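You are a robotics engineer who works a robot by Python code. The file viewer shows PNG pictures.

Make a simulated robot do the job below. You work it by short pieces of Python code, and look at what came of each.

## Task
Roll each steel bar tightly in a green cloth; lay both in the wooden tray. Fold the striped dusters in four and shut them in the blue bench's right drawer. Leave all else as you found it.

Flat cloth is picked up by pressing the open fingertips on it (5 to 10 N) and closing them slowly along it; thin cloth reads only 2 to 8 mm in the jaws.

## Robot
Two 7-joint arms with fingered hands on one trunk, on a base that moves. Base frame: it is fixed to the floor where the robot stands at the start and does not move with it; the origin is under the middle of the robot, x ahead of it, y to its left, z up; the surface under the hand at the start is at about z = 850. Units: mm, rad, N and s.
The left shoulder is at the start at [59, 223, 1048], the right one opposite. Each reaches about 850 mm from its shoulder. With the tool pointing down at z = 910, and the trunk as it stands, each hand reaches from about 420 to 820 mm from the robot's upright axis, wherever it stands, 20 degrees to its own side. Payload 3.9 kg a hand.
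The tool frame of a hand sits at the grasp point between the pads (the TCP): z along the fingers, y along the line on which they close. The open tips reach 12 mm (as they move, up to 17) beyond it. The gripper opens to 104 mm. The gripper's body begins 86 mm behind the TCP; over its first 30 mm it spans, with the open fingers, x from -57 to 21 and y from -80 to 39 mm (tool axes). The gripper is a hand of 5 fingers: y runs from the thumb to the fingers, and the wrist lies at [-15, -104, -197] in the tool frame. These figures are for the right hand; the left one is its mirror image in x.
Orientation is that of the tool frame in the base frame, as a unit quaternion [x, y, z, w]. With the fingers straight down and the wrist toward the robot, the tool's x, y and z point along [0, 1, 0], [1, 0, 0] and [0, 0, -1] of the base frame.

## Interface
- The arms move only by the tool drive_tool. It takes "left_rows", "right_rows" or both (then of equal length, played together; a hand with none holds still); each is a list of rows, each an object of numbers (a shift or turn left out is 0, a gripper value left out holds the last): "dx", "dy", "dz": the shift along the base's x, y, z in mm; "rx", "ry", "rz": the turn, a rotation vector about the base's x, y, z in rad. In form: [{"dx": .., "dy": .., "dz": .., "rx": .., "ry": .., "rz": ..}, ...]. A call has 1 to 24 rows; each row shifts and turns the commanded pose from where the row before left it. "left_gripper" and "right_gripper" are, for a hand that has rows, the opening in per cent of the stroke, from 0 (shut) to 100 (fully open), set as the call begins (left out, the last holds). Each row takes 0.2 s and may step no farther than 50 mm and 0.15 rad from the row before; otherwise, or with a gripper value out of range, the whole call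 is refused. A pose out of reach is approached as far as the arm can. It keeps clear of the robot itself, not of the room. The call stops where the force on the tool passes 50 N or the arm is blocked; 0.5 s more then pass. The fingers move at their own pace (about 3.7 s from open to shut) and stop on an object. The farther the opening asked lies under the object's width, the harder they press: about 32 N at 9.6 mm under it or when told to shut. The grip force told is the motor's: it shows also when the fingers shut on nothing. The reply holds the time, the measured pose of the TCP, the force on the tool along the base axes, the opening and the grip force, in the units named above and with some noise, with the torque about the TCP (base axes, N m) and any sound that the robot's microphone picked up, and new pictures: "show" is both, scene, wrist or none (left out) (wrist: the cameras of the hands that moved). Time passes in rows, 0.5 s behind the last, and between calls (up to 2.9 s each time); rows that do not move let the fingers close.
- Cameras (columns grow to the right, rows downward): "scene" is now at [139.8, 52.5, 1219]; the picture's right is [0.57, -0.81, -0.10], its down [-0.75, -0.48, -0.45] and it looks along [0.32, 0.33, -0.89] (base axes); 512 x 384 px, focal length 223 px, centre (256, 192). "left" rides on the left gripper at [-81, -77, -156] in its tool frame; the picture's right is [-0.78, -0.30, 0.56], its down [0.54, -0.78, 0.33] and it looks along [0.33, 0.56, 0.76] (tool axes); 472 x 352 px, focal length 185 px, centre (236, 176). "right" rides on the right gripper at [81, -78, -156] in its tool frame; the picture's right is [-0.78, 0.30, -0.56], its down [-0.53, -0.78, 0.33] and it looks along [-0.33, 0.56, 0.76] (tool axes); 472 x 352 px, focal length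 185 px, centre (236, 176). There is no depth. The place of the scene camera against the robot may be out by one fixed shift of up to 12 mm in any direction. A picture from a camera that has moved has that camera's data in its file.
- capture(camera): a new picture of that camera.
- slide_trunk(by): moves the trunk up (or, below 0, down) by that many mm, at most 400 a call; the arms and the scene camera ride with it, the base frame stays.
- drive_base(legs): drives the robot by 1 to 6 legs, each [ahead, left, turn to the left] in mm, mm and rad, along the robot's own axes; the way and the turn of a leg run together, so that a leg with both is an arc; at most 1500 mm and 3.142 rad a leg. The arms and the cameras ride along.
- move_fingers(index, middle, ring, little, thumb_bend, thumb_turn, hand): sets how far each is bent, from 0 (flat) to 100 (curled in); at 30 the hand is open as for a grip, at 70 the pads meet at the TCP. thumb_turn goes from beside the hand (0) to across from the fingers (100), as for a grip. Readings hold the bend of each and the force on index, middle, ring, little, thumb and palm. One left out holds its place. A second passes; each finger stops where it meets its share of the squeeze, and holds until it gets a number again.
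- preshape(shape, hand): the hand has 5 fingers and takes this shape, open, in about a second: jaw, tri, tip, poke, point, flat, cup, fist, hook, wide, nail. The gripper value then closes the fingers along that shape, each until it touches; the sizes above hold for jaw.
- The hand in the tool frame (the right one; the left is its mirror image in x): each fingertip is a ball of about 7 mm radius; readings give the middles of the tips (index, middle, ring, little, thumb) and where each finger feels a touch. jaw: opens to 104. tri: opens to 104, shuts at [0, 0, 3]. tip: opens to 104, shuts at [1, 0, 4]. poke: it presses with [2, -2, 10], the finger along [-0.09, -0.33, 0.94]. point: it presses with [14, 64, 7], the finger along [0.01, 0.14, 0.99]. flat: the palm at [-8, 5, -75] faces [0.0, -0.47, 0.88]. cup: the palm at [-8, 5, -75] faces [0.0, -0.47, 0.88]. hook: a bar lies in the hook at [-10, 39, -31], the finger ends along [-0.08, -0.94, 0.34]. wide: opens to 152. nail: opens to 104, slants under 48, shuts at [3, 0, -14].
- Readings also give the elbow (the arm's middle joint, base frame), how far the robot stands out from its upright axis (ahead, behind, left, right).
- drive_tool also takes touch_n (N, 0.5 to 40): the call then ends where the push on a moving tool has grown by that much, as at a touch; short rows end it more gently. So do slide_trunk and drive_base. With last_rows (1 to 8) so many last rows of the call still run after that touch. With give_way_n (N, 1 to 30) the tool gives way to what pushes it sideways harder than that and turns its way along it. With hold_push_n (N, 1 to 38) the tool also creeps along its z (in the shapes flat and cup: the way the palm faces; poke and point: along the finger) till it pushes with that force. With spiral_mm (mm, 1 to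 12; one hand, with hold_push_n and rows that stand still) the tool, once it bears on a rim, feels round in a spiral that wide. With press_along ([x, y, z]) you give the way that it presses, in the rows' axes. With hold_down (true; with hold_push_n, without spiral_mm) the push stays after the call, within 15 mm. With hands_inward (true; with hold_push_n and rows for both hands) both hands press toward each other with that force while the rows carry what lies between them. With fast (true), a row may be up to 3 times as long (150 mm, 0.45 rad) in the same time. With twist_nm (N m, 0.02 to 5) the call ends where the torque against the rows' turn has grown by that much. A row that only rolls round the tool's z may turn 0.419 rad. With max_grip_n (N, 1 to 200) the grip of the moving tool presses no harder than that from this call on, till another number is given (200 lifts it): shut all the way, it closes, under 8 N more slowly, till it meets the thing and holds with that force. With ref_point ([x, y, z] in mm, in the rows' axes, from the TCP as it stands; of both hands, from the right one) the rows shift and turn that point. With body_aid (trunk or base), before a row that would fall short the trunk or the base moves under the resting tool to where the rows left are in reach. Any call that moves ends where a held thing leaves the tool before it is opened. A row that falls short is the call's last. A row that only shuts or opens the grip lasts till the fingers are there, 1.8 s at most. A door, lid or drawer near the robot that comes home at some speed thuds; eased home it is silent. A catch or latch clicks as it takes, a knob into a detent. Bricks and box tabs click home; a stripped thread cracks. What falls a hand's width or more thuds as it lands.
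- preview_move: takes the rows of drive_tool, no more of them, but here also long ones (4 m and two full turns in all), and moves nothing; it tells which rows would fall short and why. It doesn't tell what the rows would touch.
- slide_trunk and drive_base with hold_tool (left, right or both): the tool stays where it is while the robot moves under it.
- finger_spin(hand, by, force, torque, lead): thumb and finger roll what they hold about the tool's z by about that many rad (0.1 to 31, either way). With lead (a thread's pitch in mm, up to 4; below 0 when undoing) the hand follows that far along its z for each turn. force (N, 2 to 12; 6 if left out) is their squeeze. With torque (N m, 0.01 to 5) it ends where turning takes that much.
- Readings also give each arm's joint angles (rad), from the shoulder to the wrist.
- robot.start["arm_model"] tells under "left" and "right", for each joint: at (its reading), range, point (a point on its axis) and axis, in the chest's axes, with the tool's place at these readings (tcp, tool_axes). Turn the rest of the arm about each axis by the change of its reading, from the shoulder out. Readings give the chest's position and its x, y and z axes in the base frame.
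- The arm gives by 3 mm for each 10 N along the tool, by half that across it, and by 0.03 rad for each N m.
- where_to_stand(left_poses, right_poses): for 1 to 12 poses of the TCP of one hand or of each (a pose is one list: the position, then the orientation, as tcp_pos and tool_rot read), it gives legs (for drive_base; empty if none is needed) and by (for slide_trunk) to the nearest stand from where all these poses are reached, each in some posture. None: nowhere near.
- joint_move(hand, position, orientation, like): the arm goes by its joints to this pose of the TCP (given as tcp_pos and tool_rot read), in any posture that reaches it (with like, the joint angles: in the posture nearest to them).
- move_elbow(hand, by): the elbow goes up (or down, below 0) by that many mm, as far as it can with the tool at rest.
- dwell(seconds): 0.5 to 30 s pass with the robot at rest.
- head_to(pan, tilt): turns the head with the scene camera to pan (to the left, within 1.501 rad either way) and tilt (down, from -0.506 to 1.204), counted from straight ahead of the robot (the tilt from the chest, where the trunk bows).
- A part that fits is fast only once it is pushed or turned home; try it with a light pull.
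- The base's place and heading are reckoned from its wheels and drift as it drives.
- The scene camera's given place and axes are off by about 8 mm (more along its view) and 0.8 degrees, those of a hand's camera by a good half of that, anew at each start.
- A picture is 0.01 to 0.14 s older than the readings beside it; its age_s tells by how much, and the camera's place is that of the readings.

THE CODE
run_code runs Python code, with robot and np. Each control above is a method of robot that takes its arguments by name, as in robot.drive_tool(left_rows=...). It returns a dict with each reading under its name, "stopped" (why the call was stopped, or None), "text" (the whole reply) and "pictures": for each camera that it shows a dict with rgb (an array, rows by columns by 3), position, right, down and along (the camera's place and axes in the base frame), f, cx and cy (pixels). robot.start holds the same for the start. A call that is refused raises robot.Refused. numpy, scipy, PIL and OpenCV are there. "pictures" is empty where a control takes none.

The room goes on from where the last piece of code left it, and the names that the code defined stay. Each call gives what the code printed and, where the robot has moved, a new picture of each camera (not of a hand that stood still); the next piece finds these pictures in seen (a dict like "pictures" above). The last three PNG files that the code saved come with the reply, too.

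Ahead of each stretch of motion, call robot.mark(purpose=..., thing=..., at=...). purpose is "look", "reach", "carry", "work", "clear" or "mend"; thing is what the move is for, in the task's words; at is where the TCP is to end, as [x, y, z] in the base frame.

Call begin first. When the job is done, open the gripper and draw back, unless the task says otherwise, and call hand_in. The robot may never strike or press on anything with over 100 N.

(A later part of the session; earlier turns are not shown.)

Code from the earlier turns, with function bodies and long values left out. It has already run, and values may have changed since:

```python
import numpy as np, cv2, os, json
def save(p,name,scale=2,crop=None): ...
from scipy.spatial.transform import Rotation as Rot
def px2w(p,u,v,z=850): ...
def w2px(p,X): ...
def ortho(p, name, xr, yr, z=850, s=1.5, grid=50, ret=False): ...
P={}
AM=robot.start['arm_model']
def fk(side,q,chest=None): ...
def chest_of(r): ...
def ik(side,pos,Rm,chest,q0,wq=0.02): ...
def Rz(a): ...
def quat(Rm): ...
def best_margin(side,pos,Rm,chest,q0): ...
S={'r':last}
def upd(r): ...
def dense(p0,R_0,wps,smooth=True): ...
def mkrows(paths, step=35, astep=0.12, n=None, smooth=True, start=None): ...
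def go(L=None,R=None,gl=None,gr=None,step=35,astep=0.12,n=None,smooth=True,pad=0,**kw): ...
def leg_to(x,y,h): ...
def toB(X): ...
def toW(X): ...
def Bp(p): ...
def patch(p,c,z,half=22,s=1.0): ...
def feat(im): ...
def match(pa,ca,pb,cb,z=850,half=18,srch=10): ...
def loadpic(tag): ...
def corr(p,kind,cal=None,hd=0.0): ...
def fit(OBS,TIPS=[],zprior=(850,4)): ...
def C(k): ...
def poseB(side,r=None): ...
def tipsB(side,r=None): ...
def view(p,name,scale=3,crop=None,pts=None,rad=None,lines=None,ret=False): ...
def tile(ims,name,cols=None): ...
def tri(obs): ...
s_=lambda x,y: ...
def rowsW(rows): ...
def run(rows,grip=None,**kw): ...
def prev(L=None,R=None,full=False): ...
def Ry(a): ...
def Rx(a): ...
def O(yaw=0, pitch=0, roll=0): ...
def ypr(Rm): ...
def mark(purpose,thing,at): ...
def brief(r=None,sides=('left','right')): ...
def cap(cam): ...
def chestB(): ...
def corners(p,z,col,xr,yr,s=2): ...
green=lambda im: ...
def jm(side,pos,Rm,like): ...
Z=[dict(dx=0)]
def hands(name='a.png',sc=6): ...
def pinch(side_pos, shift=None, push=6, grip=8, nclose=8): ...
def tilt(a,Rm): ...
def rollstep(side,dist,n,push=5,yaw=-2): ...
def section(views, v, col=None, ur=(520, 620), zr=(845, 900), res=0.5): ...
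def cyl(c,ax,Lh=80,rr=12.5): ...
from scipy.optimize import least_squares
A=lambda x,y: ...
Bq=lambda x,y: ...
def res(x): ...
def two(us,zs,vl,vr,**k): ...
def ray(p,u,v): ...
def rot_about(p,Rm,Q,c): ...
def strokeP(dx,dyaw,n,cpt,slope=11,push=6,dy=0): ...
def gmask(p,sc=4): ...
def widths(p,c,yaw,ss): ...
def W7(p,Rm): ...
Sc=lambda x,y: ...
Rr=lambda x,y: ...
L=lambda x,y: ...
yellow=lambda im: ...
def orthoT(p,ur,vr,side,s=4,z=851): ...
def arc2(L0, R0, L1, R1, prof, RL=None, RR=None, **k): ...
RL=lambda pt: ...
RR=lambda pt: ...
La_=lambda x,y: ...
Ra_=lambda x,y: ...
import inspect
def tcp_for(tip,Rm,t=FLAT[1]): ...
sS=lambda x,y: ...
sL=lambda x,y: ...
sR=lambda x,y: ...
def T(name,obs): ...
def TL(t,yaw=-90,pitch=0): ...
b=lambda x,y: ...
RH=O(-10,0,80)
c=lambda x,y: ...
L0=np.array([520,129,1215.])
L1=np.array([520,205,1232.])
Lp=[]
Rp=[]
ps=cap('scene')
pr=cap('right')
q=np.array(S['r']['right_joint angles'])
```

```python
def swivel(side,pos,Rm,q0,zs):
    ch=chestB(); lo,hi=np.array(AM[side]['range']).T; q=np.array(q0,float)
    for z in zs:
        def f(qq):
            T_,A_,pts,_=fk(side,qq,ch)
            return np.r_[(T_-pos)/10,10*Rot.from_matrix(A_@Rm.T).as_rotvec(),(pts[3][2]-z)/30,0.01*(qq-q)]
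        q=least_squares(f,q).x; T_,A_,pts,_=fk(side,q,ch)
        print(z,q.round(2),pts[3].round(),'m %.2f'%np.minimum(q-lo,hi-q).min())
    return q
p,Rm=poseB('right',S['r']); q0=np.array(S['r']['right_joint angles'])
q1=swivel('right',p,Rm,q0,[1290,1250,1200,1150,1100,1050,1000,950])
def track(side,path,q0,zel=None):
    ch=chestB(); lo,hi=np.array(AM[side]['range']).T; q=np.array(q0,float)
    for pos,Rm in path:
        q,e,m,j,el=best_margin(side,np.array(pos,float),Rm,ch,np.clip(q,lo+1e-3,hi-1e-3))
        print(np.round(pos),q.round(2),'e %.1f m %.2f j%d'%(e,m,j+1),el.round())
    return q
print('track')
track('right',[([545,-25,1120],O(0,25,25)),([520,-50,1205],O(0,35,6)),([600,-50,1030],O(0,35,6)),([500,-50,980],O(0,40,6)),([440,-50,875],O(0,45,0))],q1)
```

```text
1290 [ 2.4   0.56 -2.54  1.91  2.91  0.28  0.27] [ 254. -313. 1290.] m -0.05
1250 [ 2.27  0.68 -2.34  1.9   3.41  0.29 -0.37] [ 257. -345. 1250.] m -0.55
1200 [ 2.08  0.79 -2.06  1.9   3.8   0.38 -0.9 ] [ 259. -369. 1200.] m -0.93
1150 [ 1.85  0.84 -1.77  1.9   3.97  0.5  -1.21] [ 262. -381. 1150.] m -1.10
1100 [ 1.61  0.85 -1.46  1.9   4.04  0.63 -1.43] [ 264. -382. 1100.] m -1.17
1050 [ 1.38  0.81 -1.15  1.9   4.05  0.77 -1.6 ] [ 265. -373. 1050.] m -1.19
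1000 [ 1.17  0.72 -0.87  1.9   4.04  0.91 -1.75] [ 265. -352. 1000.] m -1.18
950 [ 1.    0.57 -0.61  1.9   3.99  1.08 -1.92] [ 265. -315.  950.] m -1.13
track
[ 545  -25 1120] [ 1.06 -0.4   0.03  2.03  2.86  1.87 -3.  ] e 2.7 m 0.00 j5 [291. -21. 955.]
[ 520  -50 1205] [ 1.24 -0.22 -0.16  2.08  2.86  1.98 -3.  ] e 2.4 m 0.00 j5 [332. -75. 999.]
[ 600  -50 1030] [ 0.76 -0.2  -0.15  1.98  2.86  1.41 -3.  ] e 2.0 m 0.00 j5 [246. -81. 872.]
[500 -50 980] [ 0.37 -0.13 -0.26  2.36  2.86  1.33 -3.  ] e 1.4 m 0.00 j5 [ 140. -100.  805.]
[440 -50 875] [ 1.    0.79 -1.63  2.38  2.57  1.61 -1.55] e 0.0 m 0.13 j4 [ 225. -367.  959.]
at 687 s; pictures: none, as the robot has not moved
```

```python
ch=chestB(); lo,hi=np.array(AM['right']['range']).T
pL=poseB('left',S['r'])[0]
def solve(side,pos,Rm,qs,z):
    def f(qq):
        T_,A_,pts,_=fk(side,qq,ch)
        return np.r_[(T_-pos)/10,10*Rot.from_matrix(A_@Rm.T).as_rotvec(),(pts[3][2]-z)/30,0.002*(qq-qs)]
    return least_squares(f,qs).x
res_=[]
for pos,Rm,n in [([545,-15,1110],O(0,22,30),'mid'),([530,-40,1170],O(0,35,15),'hi'),([520,-50,1205],O(0,35,6),'top'),([520,-50,1205],O(10,55,15),'top55'),([540,-10,1100],O(5,35,40),'mid2'),([550,10,1070],O(0,20,45),'low')]:
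    for z in (1250,1200,1150,1100,1050):
        q1=solve('right',np.array(pos,float),Rm,np.array([1.9,0.8,-1.6,1.9,0.6,-0.9,1.6]),z)
        Ts=np.array([fk('right',q0*(1-s)+q1*s,ch)[0] for s in np.linspace(0,1,21)])
        d=np.linalg.norm(Ts-pL,axis=1)
        line=np.array([Ts[0]*(1-s)+Ts[-1]*s for s in np.linspace(0,1,21)])
        print(n,z,q1.round(2),'m %.2f'%np.minimum(q1-lo,hi-q1).min(),'dmax %.0f dmin %.0f dev %.0f'%(d.max(),d.min(),np.linalg.norm(Ts-line,axis=1).max()),Ts[10].round())
```

```text
mid 1250 [ 2.34  0.83 -2.03  2.01  0.99 -0.65  1.71] m 0.50 dmax 246 dmin 209 dev 91 [ 484.   52. 1046.]
mid 1200 [ 2.09  0.88 -1.72  2.01  1.   -0.8   1.56] m 0.50 dmax 246 dmin 205 dev 117 [ 467.   72. 1043.]
mid 1150 [ 1.83  0.88 -1.4   2.01  0.98 -0.96  1.43] m 0.50 dmax 246 dmin 200 dev 148 [ 446.   96. 1041.]
mid 1100 [ 1.58  0.82 -1.09  2.01  0.94 -1.11  1.31] m 0.50 dmax 246 dmin 188 dev 181 [ 423.  121. 1040.]
mid 1050 [ 1.37  0.72 -0.81  2.01  0.88 -1.26  1.18] m 0.50 dmax 246 dmin 173 dev 218 [ 397.  147. 1041.]
hi 1250 [ 2.34  0.85 -1.82  2.12  0.85 -1.03  1.6 ] m 0.39 dmax 246 dmin 209 dev 134 [ 449.   56. 1042.]
hi 1200 [ 2.06  0.87 -1.5   2.12  0.83 -1.17  1.46] m 0.39 dmax 246 dmin 199 dev 161 [ 430.   78. 1037.]
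hi 1150 [ 1.8   0.83 -1.18  2.12  0.78 -1.31  1.32] m 0.39 dmax 246 dmin 186 dev 192 [ 410.  102. 1034.]
hi 1100 [ 1.57  0.73 -0.9   2.12  0.71 -1.45  1.17] m 0.39 dmax 246 dmin 169 dev 224 [ 388.  127. 1033.]
hi 1050 [ 1.39  0.58 -0.65  2.12  0.61 -1.59  0.99] m 0.39 dmax 251 dmin 146 dev 259 [ 364.  154. 1033.]
top 1250 [ 2.28  0.8  -1.6   2.08  0.94 -1.3   1.41] m 0.44 dmax 246 dmin 197 dev 153 [ 435.   68. 1050.]
top 1200 [ 2.01  0.77 -1.28  2.08  0.86 -1.46  1.28] m 0.44 dmax 246 dmin 184 dev 183 [ 416.   90. 1043.]
top 1150 [ 1.77  0.69 -0.99  2.08  0.76 -1.61  1.14] m 0.40 dmax 246 dmin 167 dev 214 [ 396.  113. 1038.]
top 1100 [ 1.58  0.55 -0.73  2.08  0.63 -1.76  0.96] m 0.25 dmax 246 dmin 143 dev 246 [ 376.  139. 1035.]
top 1050 [ 1.41  0.34 -0.49  2.08  0.42 -1.9   0.72] m 0.11 dmax 264 dmin 106 dev 283 [ 355.  173. 1037.]
top55 1250 [ 2.51  0.98 -2.12  2.24  0.26 -0.74  1.94] m 0.27 dmax 246 dmin 216 dev 116 [ 465.   22. 1042.]
top55 1200 [ 2.2   1.05 -1.75  2.24  0.37 -0.8   1.68] m 0.27 dmax 246 dmin 204 dev 136 [ 450.   51. 1045.]
top55 1150 [ 1.86  1.04 -1.36  2.24  0.45 -0.87  1.46] m 0.27 dmax 246 dmin 185 dev 165 [ 430.   83. 1049.]
top55 1100 [ 1.56  0.98 -1.    2.24  0.51 -0.96  1.25] m 0.27 dmax 246 dmin 166 dev 199 [ 407.  114. 1055.]
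top55 1050 [ 1.33  0.85 -0.71  2.24  0.54 -1.06  1.04] m 0.27 dmax 246 dmin 146 dev 235 [ 381.  144. 1061.]
mid2 1250 [ 2.4   0.86 -2.33  2.07 -0.12 -0.37  2.68] m 0.24 dmax 256 dmin 216 dev 77 [ 494.   23. 1021.]
mid2 1200 [ 2.17  0.96 -2.03  2.07  0.25 -0.39  2.18] m 0.44 dmax 246 dmin 216 dev 87 [ 485.   46. 1032.]
mid2 1150 [ 1.88  1.01 -1.68  2.07  0.52 -0.45  1.78] m 0.44 dmax 246 dmin 210 dev 109 [ 472.   71. 1038.]
mid2 1100 [ 1.59  1.   -1.32  2.07  0.69 -0.55  1.48] m 0.44 dmax 246 dmin 196 dev 140 [ 454.  100. 1044.]
mid2 1050 [ 1.32  0.93 -0.99  2.07  0.79 -0.67  1.26] m 0.44 dmax 246 dmin 181 dev 175 [ 431.  128. 1050.]
low 1250 [ 2.33  0.78 -2.27  1.99  0.38 -0.33  2.44] m 0.30 dmax 246 dmin 221 dev 68 [ 501.   42. 1027.]
low 1200 [ 2.11  0.87 -1.98  1.99  0.68 -0.42  2.  ] m 0.53 dmax 246 dmin 216 dev 84 [ 491.   60. 1031.]
low 1150 [ 1.86  0.91 -1.66  1.99  0.83 -0.54  1.72] m 0.53 dmax 246 dmin 210 dev 109 [ 476.   82. 1032.]
low 1100 [ 1.6   0.9  -1.34  1.99  0.89 -0.68  1.52] m 0.53 dmax 246 dmin 204 dev 139 [ 456.  108. 1034.]
low 1050 [ 1.36  0.84 -1.03  1.99  0.91 -0.82  1.36] m 0.53 dmax 246 dmin 192 dev 174 [ 433.  135. 1037.]
at 687 s; pictures: none, as the robot has not moved
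```

```python
Rm=O(0,22,30); pos=np.array([545,-15,1110.])
q1=solve('right',pos,Rm,np.array([1.9,0.8,-1.6,1.9,0.6,-0.9,1.6]),1250)
mark('work','striped duster (orange)',pos)
jm('right',pos,Rm,q1)
brief(); print(S['r']['right_joint angles'])
Lp=[([520,185,1228],None),([520,205,1232],None)]
Rp=[([530,-40,1170],O(0,30,15)),([520,-50,1205],O(0,35,6))]
prev(L=Lp,R=Rp)
ps=cap('scene'); view(ps,'s.png',4,crop=(120,0,400,260))
```

```text
Traceback (most recent call last):
  File "code196", line 4, in <module>
    jm('right',pos,Rm,q1)
    ~~^^^^^^^^^^^^^^^^^^^
  File "code28", line 3, in jm
    return upd(robot.joint_move(hand=side,position=[float(x) for x in toW(pos)],orientation=[float(x) for x in quat(Rz(FR['th'])@Rm)],like=[float(x) for x in like]))
               ~~~~~~~~~~~~~~~~^^^^^^^^^^^^^^^^^^^^^^^^^^^^^^^^^^^^^^^^^^^^^^^^^^^^^^^^^^^^^^^^^^^^^^^^^^^^^^^^^^^^^^^^^^^^^^^^^^^^^^^^^^^^^^^^^^^^^^^^^^^^^^^^^^^^^
Refused: it found no way there; nothing moved
at 687 s; pictures: scene
```

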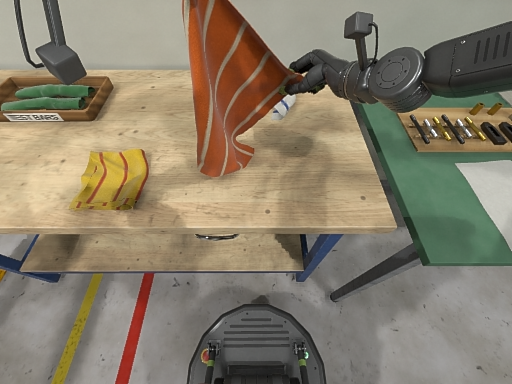

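```python
p,Rc=poseB('right',S['r'])
done=False
for pos,Rm,z in [([550,10,1070],O(0,20,45),1250),([550,10,1070],O(0,20,45),1200),([540,-10,1100],O(5,35,40),1200),([530,-40,1170],O(0,35,15),1250),(p,Rc,1200)]:
    pos=np.array(pos,float)
    q1=solve('right',pos,Rm,np.array([1.9,0.8,-1.6,1.9,0.6,-0.6,1.9]),z)
    try:
        jm('right',pos,Rm,q1); print('ok',pos,z,q1.round(2)); done=True; break
    except robot.Refused as e: print('refused',pos,z,q1.round(2),e)
brief(); print(S['r']['right_joint angles'])
```

```text
refused [ 550.   10. 1070.] 1250 [ 2.33  0.78 -2.27  1.99  0.38 -0.33  2.44] it found no way there; nothing moved
refused [ 550.   10. 1070.] 1200 [ 2.11  0.87 -1.98  1.99  0.68 -0.42  2.  ] it found no way there; nothing moved
refused [ 540.  -10. 1100.] 1200 [ 2.17  0.96 -2.03  2.07  0.25 -0.39  2.18] it found no way there; nothing moved
refused [ 530.  -40. 1170.] 1250 [ 2.34  0.85 -1.82  2.12  0.85 -1.03  1.6 ] it found no way there; nothing moved
refused [ 566.53520266   20.19812241 1031.4       ] 1200 [ 2.08  0.79 -2.06  1.9   0.65 -0.38  2.24] it found no way there; nothing moved
t 686.5 stopped: None
  left [ 519.5  165.9 1223.2] [-90.   0.  70.] F [ 0.8 -0.4 -0.7] gap 0.0 grip 11.2 ff [0.0, 0.1, 0.0, 0.0, 0.1, 0.1] elb [ 281.  510. 1129.] m 0.47 j4
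  right [ 566.5   20.2 1031.4] [-5.3  9.8 50.9] F [-0.2  0.2  0. ] gap 7.1 grip 10.5 ff [0.0, 0.0, 0.0, 0.1, 0.0, 0.0] elb [ 251. -311. 1293.] m -0.01 j5
  >> right hand out of reach, approached as far as the arm can: row 7 (row 7: joint 3, 5 at its end (1 is at the shoulder); short by 21.0 mm and 0.087 rad)
[2.416, 0.559, -2.557, 1.911, 2.873, 0.286, 0.312]
at 687 s; pictures: scene
```

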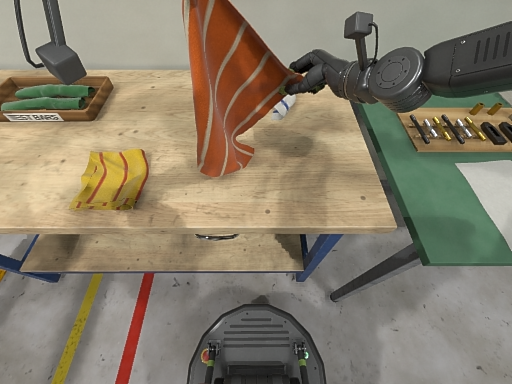

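```python
def arm4(pos,w,z,qs):
    def f(a):
        T_,A_,pts,_=fk('right',np.r_[a,w],ch)
        return np.r_[(T_-pos)/10,(pts[3][2]-z)/30,0.002*(a-qs[:4])]
    q=np.r_[least_squares(f,qs[:4]).x,w]; return q,fk('right',q,ch)[1]
way=[([566,20,1033],[2.8,0.0,0.38],1280),([565,19,1036],[2.75,-0.35,0.43],1270),([560,12,1055],[2.2,-0.42,0.95],1260),([553,0,1080],[1.6,-0.5,1.45],1250),([545,-15,1110],[1.0,-0.65,1.71],1245)]
Rp=[];q=q0
for pos,w,z in way:
    q,A_=arm4(np.array(pos,float),np.array(w),z,q); Rp.append((pos,A_)); print(q.round(2),ypr(A_))
Rp2=Rp+[([530,-40,1170],O(0,30,15)),([520,-50,1205],O(0,35,6))]
prev(R=Rp2)
```

```text
[ 2.37  0.59 -2.48  1.78  2.8   0.    0.38] [ 0.4  2.4 50.4]
[ 2.32  0.58 -2.38  1.61  2.75 -0.35  0.43] [ 6.7 -6.9 47.9]
[ 2.3   0.66 -2.23  1.67  2.2  -0.42  0.95] [ 2.5 -6.4 45.8]
[ 2.3   0.77 -2.1   1.82  1.6  -0.5   1.45] [-2.6  1.3 42.8]
[ 2.32  0.84 -2.01  2.01  1.   -0.65  1.71] [-0.8 21.2 31.6]
PREV: every row is in reach
at 687 s; pictures: scene
```

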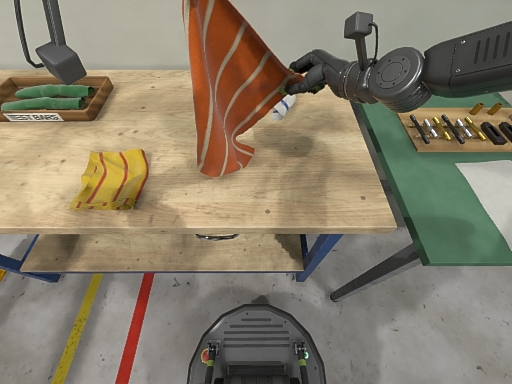

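```python
mark('work','striped duster (orange)',[520,-50,1205])
go(R=Rp,step=20,astep=0.09)
brief(sides=['right']); print(S['r']['right_joint angles'])
if S['r']['right_joint angles'][5]<0 and not S['r']['stopped']:
    Lp=[([520,185,1228],None),([520,205,1232],None)]
    Rq=[([530,-40,1170],O(0,30,15)),([520,-48,1205],O(0,35,6))]
    go(L=Lp,R=Rq,step=22,pad=3)
    brief(); print(S['r']['right_joint angles'])
ps=cap('scene'); pl=cap('left'); pr=cap('right')
view(ps,'s.png',4,crop=(100,0,420,260)); tile([view(pl,None,2,ret=True),view(pr,None,2,ret=True)],'t.png')
```

```text
t 689.8 stopped: None
  right [ 544.7  -15.3 1110.3] [-0.7 21.3 31.9] F [0.1 0.4 0. ] gap 7.1 grip 11.9 ff [0.0, 0.1, 0.0, 0.0, 0.0, 0.0] elb [ 204. -361. 1292.] m 0.28 j3
[2.522, 0.759, -2.283, 2.011, 0.934, -0.49, 1.899]
t 691.9 stopped: None
  left [ 520.5  204.7 1230.9] [-90.1  -0.   70. ] F [ 0.7 -2.3 -0.5] gap 0.0 grip 10.6 ff [0.1, 0.1, 0.1, 0.1, 0.0, 0.0] elb [ 259.  534. 1126.] m 0.49 j4
  right [ 520.5  -47.9 1204.4] [ 0.1 34.9  5.5] F [ 0.3  2.4 -0.4] gap 7.1 grip 11.3 ff [0.0, 0.0, 0.1, 0.0, 0.0, 0.0] elb [ 188. -354. 1313.] m 0.36 j1
[2.606, 0.738, -1.993, 2.077, 1.023, -1.087, 1.564]
at 692 s; pictures: scene, right, left, s.png, t.png
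```

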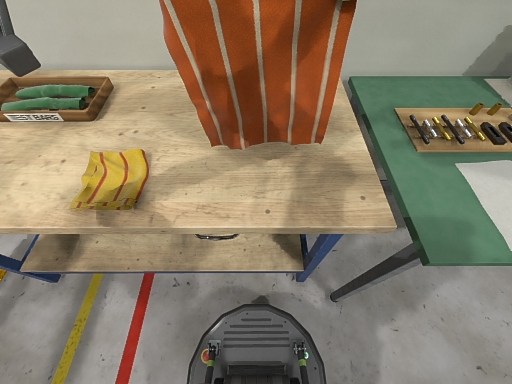

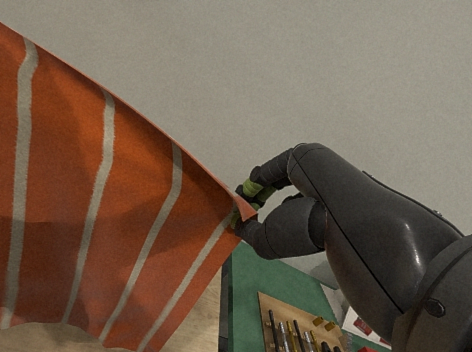

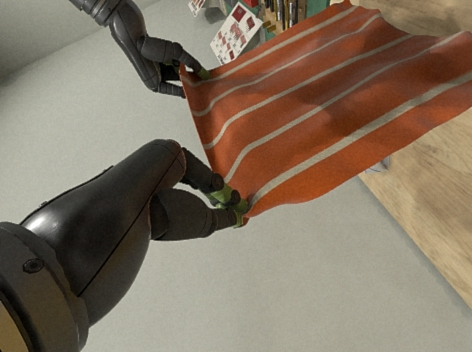

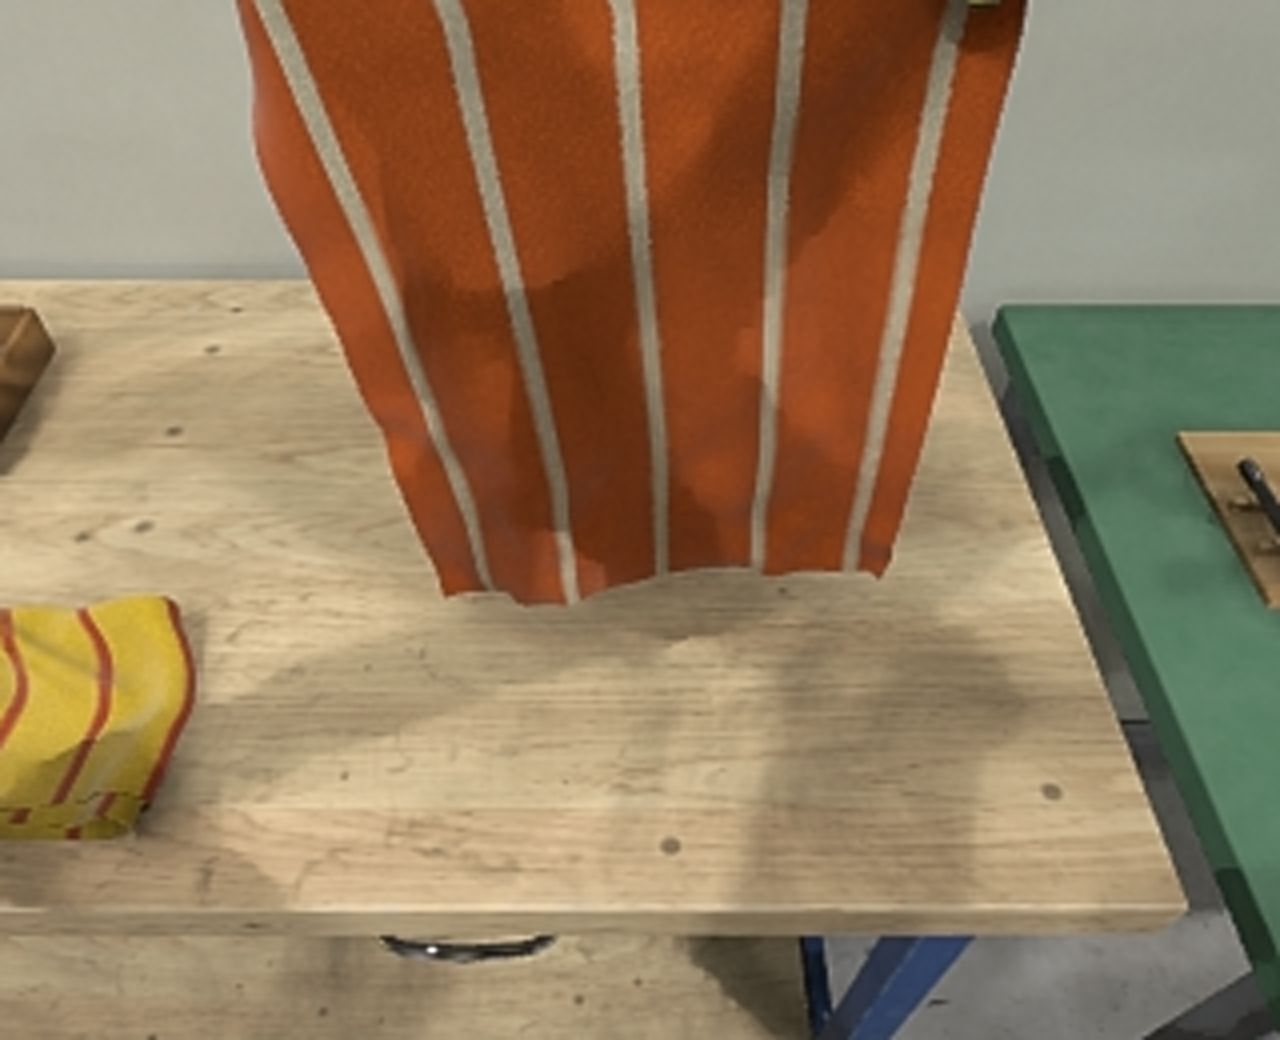

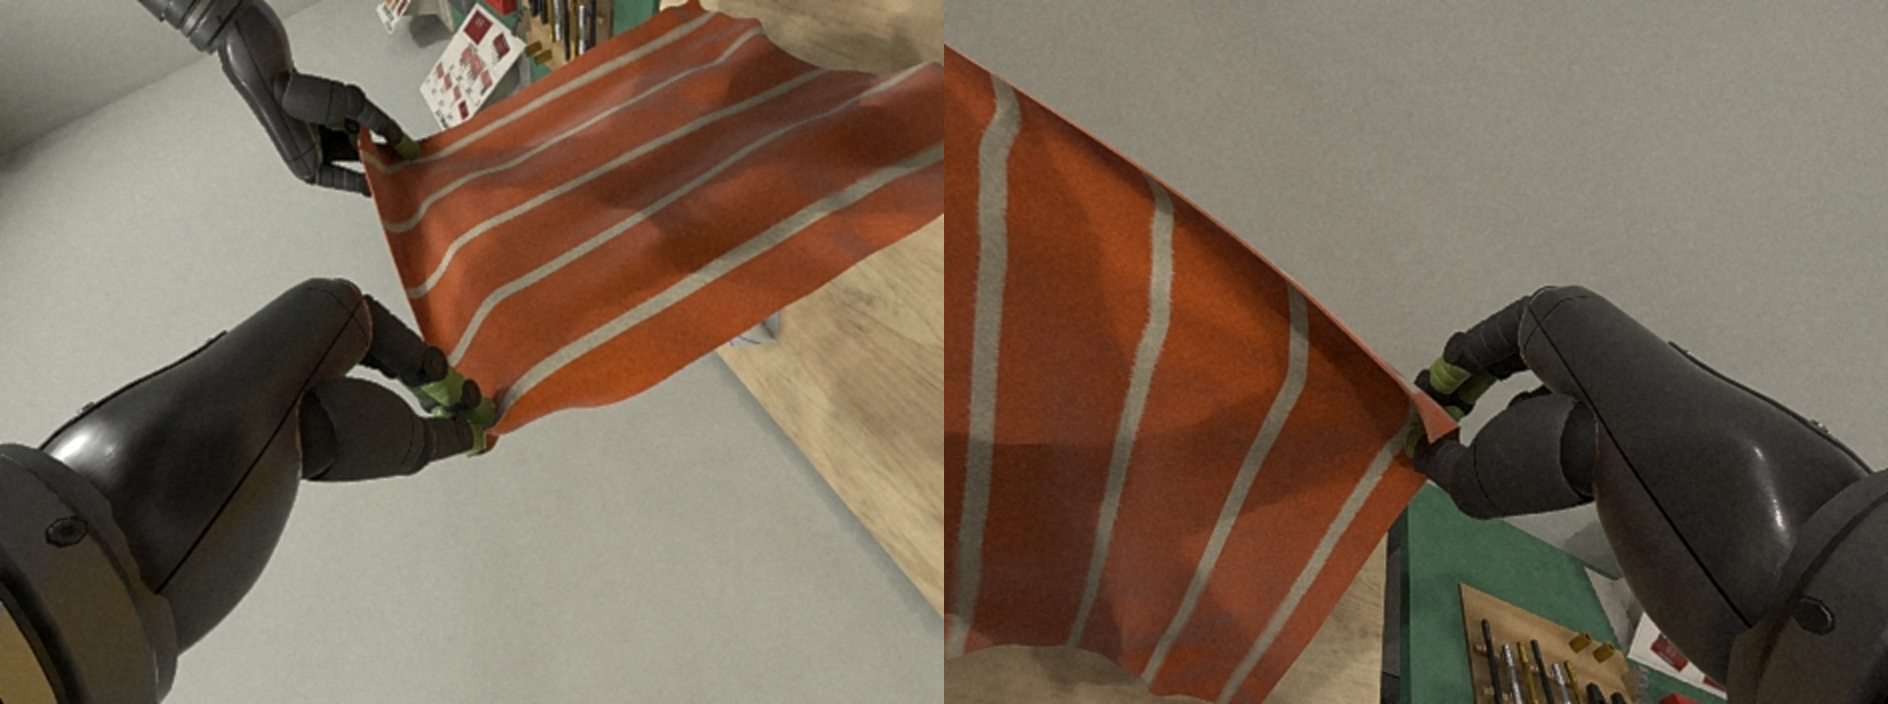

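```python
s4=lambda x,y:(100+x/4,y/4)
T('s2',[(ps,s4(572,603)),(pl,(467.5,31.5)),(pr,(9,326))])
T('s3',[(ps,s4(662,575)),(pl,(411,35)),(pr,(65.5,323))])
T('s4',[(ps,s4(757,572)),(pl,(377.5,15)),(pr,(102,340))])
T('s5',[(ps,s4(850,572)),(pl,(356,6.5))])
T('BR',[(ps,s4(882,578)),(pl,(348,1.5))])
T('top s3',[(pl,(206,146.5)),(pr,(24,37))])
T('top s4',[(pl,(196,115)),(pr,(106,89))])
T('top s5',[(pl,(182,78)),(pr,(176,141))])
T('top B',[(pl,(181,63)),(pr,(242,221))])
for z in (860,880): print(np.round(px2w(ps,210.8,149.3,z)))
```

```text
s2 [515.7 109.1 897.1] [[0.2, 0.5], [-2.0, 1.8], [-1.3, 0.5]]
s3 [530.9  52.3 907.6] [[0.3, 0.1], [0.1, -0.3], [-0.2, -0.7]]
s4 [516.8  -3.8 922.8] [[-0.0, 0.4], [-0.8, 0.7], [-0.2, -0.0]]
s5 [520.9 -61.3 917.7] [[-0.3, 0.7], [-1.1, 1.0]]
BR [516.3 -80.4 919.2] [[-0.0, 0.1], [-0.2, 0.2]]
top s3 [ 498.2  132.  1242.5] [[-6.7, 5.1], [0.6, 18.6]]
top s4 [ 491.4   82.1 1242.7] [[-6.3, 5.7], [-2.8, 17.7]]
top s5 [ 470.4   30.1 1243.1] [[-5.9, 7.2], [-5.7, 19.9]]
top B [ 473.6  -31.6 1228.7] [[0.1, -0.3], [0.1, -0.7]]
[559. 202. 860.]
[539. 196. 880.]
at 692 s; pictures: none, as the robot has not moved
```

```python
mark('work','striped duster (orange)',[590,203,1000])
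go(L=[([520,203,1231],None)],R=[([520,-45,1188],O(0,35,0))],step=15)
w=toW([-105,72,0]); upd(robot.drive_base(legs=[leg_to(w[0],w[1],0.217)]))
brief(); print(toB(list(S['r']['robot x, y, heading'][:2])+[0]))
vl=poseB('left',S['r'])[0][1]; vr=vl-248
prof=[(392,1192),(430,1165),(510,1088),(592,1005)]
Lp=[([u,vl,z],TL(70)) for u,z in prof]; Rp=[([u,vr,z-43],O(0,35,0)) for u,z in prof]
prev(L=Lp+[([480,vl,965],TL(70)),([412,vl,876],TL(70))],R=Rp+[([515,vr,935],O(0,42,0)),([455,vr,872],O(0,50,0))])
```

```text
t 695.4 stopped: None
  left [ 415.8  202.6 1231.1] [-90.   0.  70.] F [ 1.1 -1.9 -1. ] gap 0.0 grip 10.9 ff [0.0, 0.0, 0.0, 0.0, 0.0, 0.0] elb [ 156.  532. 1126.] m 0.49 j4
  right [ 416.1  -45.6 1188.3] [-0.3 35.2  0.4] F [ 0.3  1.3 -0.2] gap 7.1 grip 11.2 ff [0.0, 0.0, 0.0, 0.1, 0.0, 0.0] elb [  95. -337. 1322.] m 0.37 j1
[-111.01814969   80.28518194    0.        ]
PREV: every row is in reach
at 696 s; pictures: scene, right, left
```

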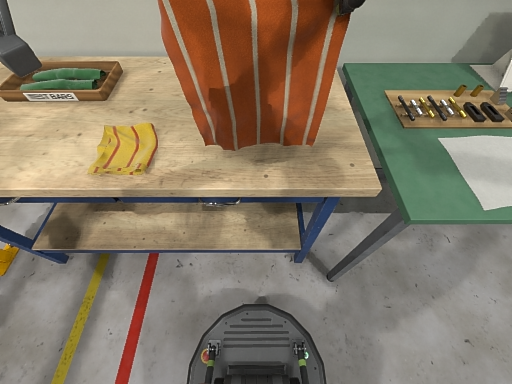

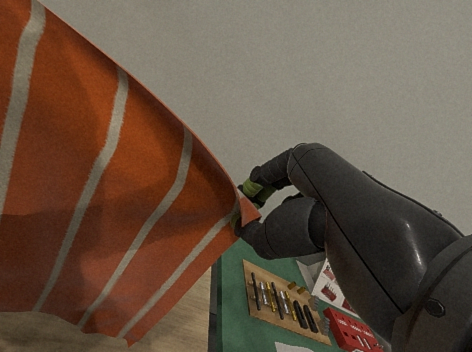

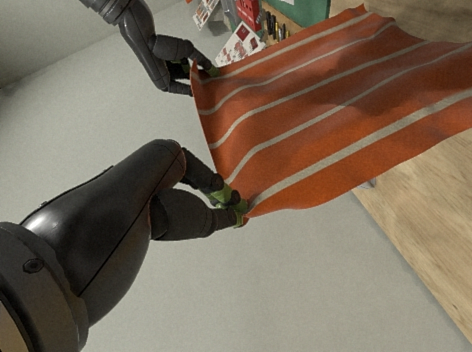

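```python
P['h2s']=cap('scene')
prof=[(378,1205),(385,1186),(420,1166),(495,1095),(578,1010)]
go(L=[([u,vl,z],TL(70)) for u,z in prof],R=[([u,vr,z-43],O(0,35,0)) for u,z in prof],step=17,pad=1)
brief()
ps=cap('scene'); pl=cap('left'); pr=cap('right')
view(ps,'s.png',5,crop=(130,10,400,220))
ortho(ps,'o.png',(320,620),(-130,290),z=851,s=3,grid=50)
```

```text
t 703.0 stopped: None
  left [ 577.6  202.9 1009.9] [-90.   0.  70.] F [ 0.7 -1.3 -0.4] gap 0.0 grip 11.5 ff [0.0, 0.0, 0.0, 0.0, 0.1, 0.0] elb [ 170.  498. 1023.] m 0.92 j4
  right [577.1 -44.8 967.4] [ 0.1 34.9 -0.2] F [0.1 1.3 0.2] gap 7.1 grip 11.0 ff [0.0, 0.0, 0.0, 0.0, 0.0, 0.1] elb [ 215. -282. 1200.] m 0.38 j3
at 703 s; pictures: scene, right, left, s.png, o.png
```

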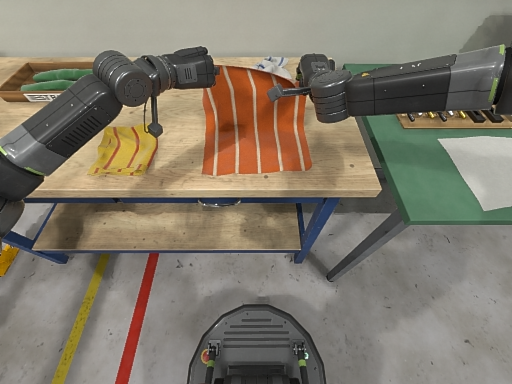

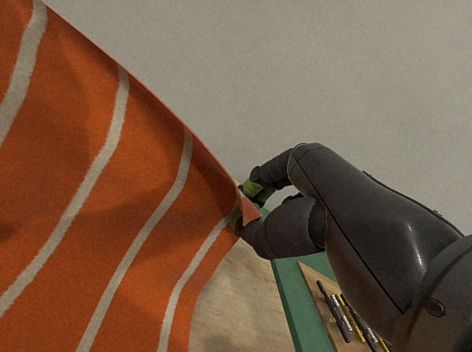

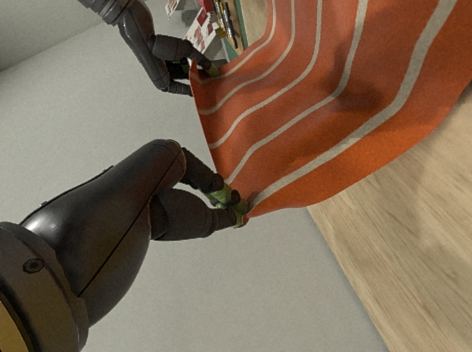

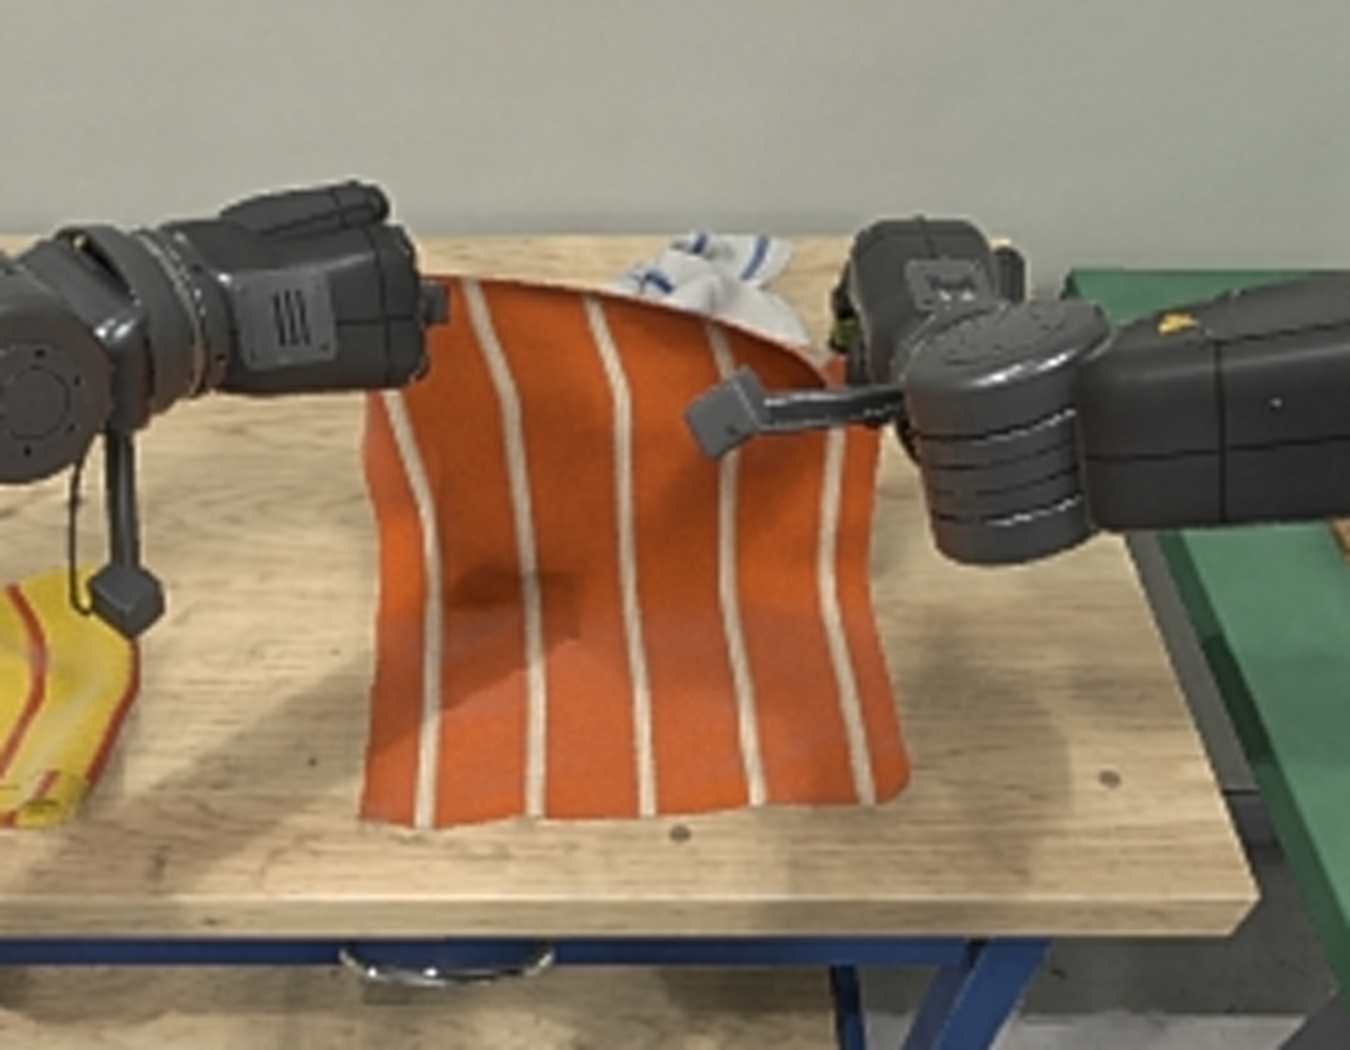

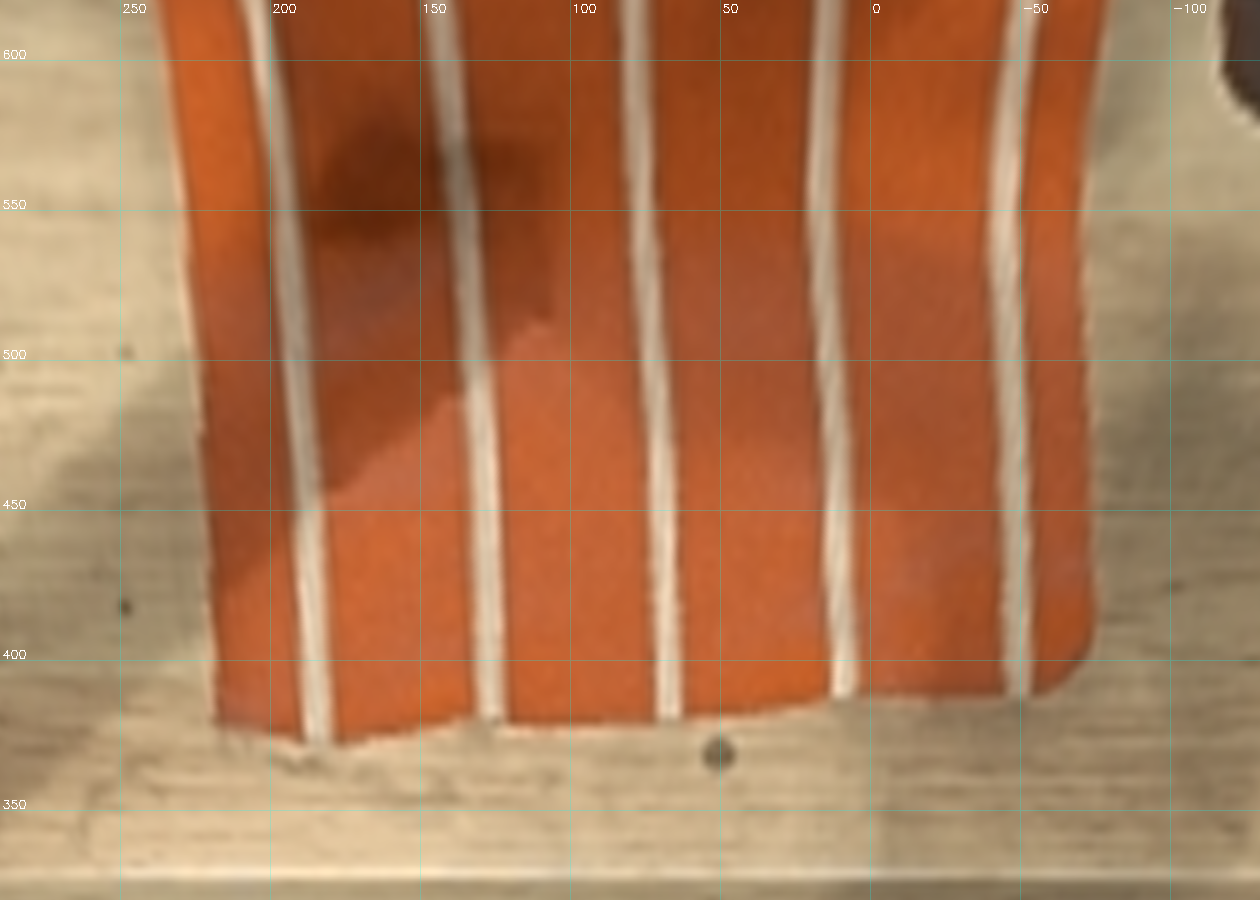

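```python
Lp=[([540,201,1003],TL(70)),([480,198,972],TL(70)),([428,194,925],TL(70)),([400,191,888],TL(70))]
Rp=[([548,-47,960],O(0,37)),([505,-50,938],O(0,42)),([465,-54,905],O(0,48)),([444,-57,880],O(0,52))]
prev(L=Lp,R=Rp)
mark('work','striped duster (orange)',[390,190,876])
go(L=Lp,R=Rp,step=17,pad=1)
brief()
ps=cap('scene'); pl=cap('left'); pr=cap('right')
view(ps,'s.png',7,crop=(150,70,370,230))
view(pr,'r.png',3); view(pl,'l.png',3)
```

```text
PREV: every row is in reach
t 706.4 stopped: None
  left [400.1 190.2 887.9] [-89.9   0.1  70.1] F [ 0.7 -1.4 -0.2] gap 0.0 grip 11.6 ff [0.0, 0.1, 0.1, 0.1, 0.1, 0.0] elb [ 48. 541. 928.] m 0.32 j4
  right [444.4 -57.1 879.9] [ 0.1 52.1  0.1] F [-0.   1.3 -0.3] gap 7.1 grip 10.9 ff [0.0, 0.0, 0.0, 0.1, 0.0, 0.1] elb [ 199. -330. 1077.] m 0.40 j3
at 707 s; pictures: scene, right, left, s.png, r.png, l.png
```

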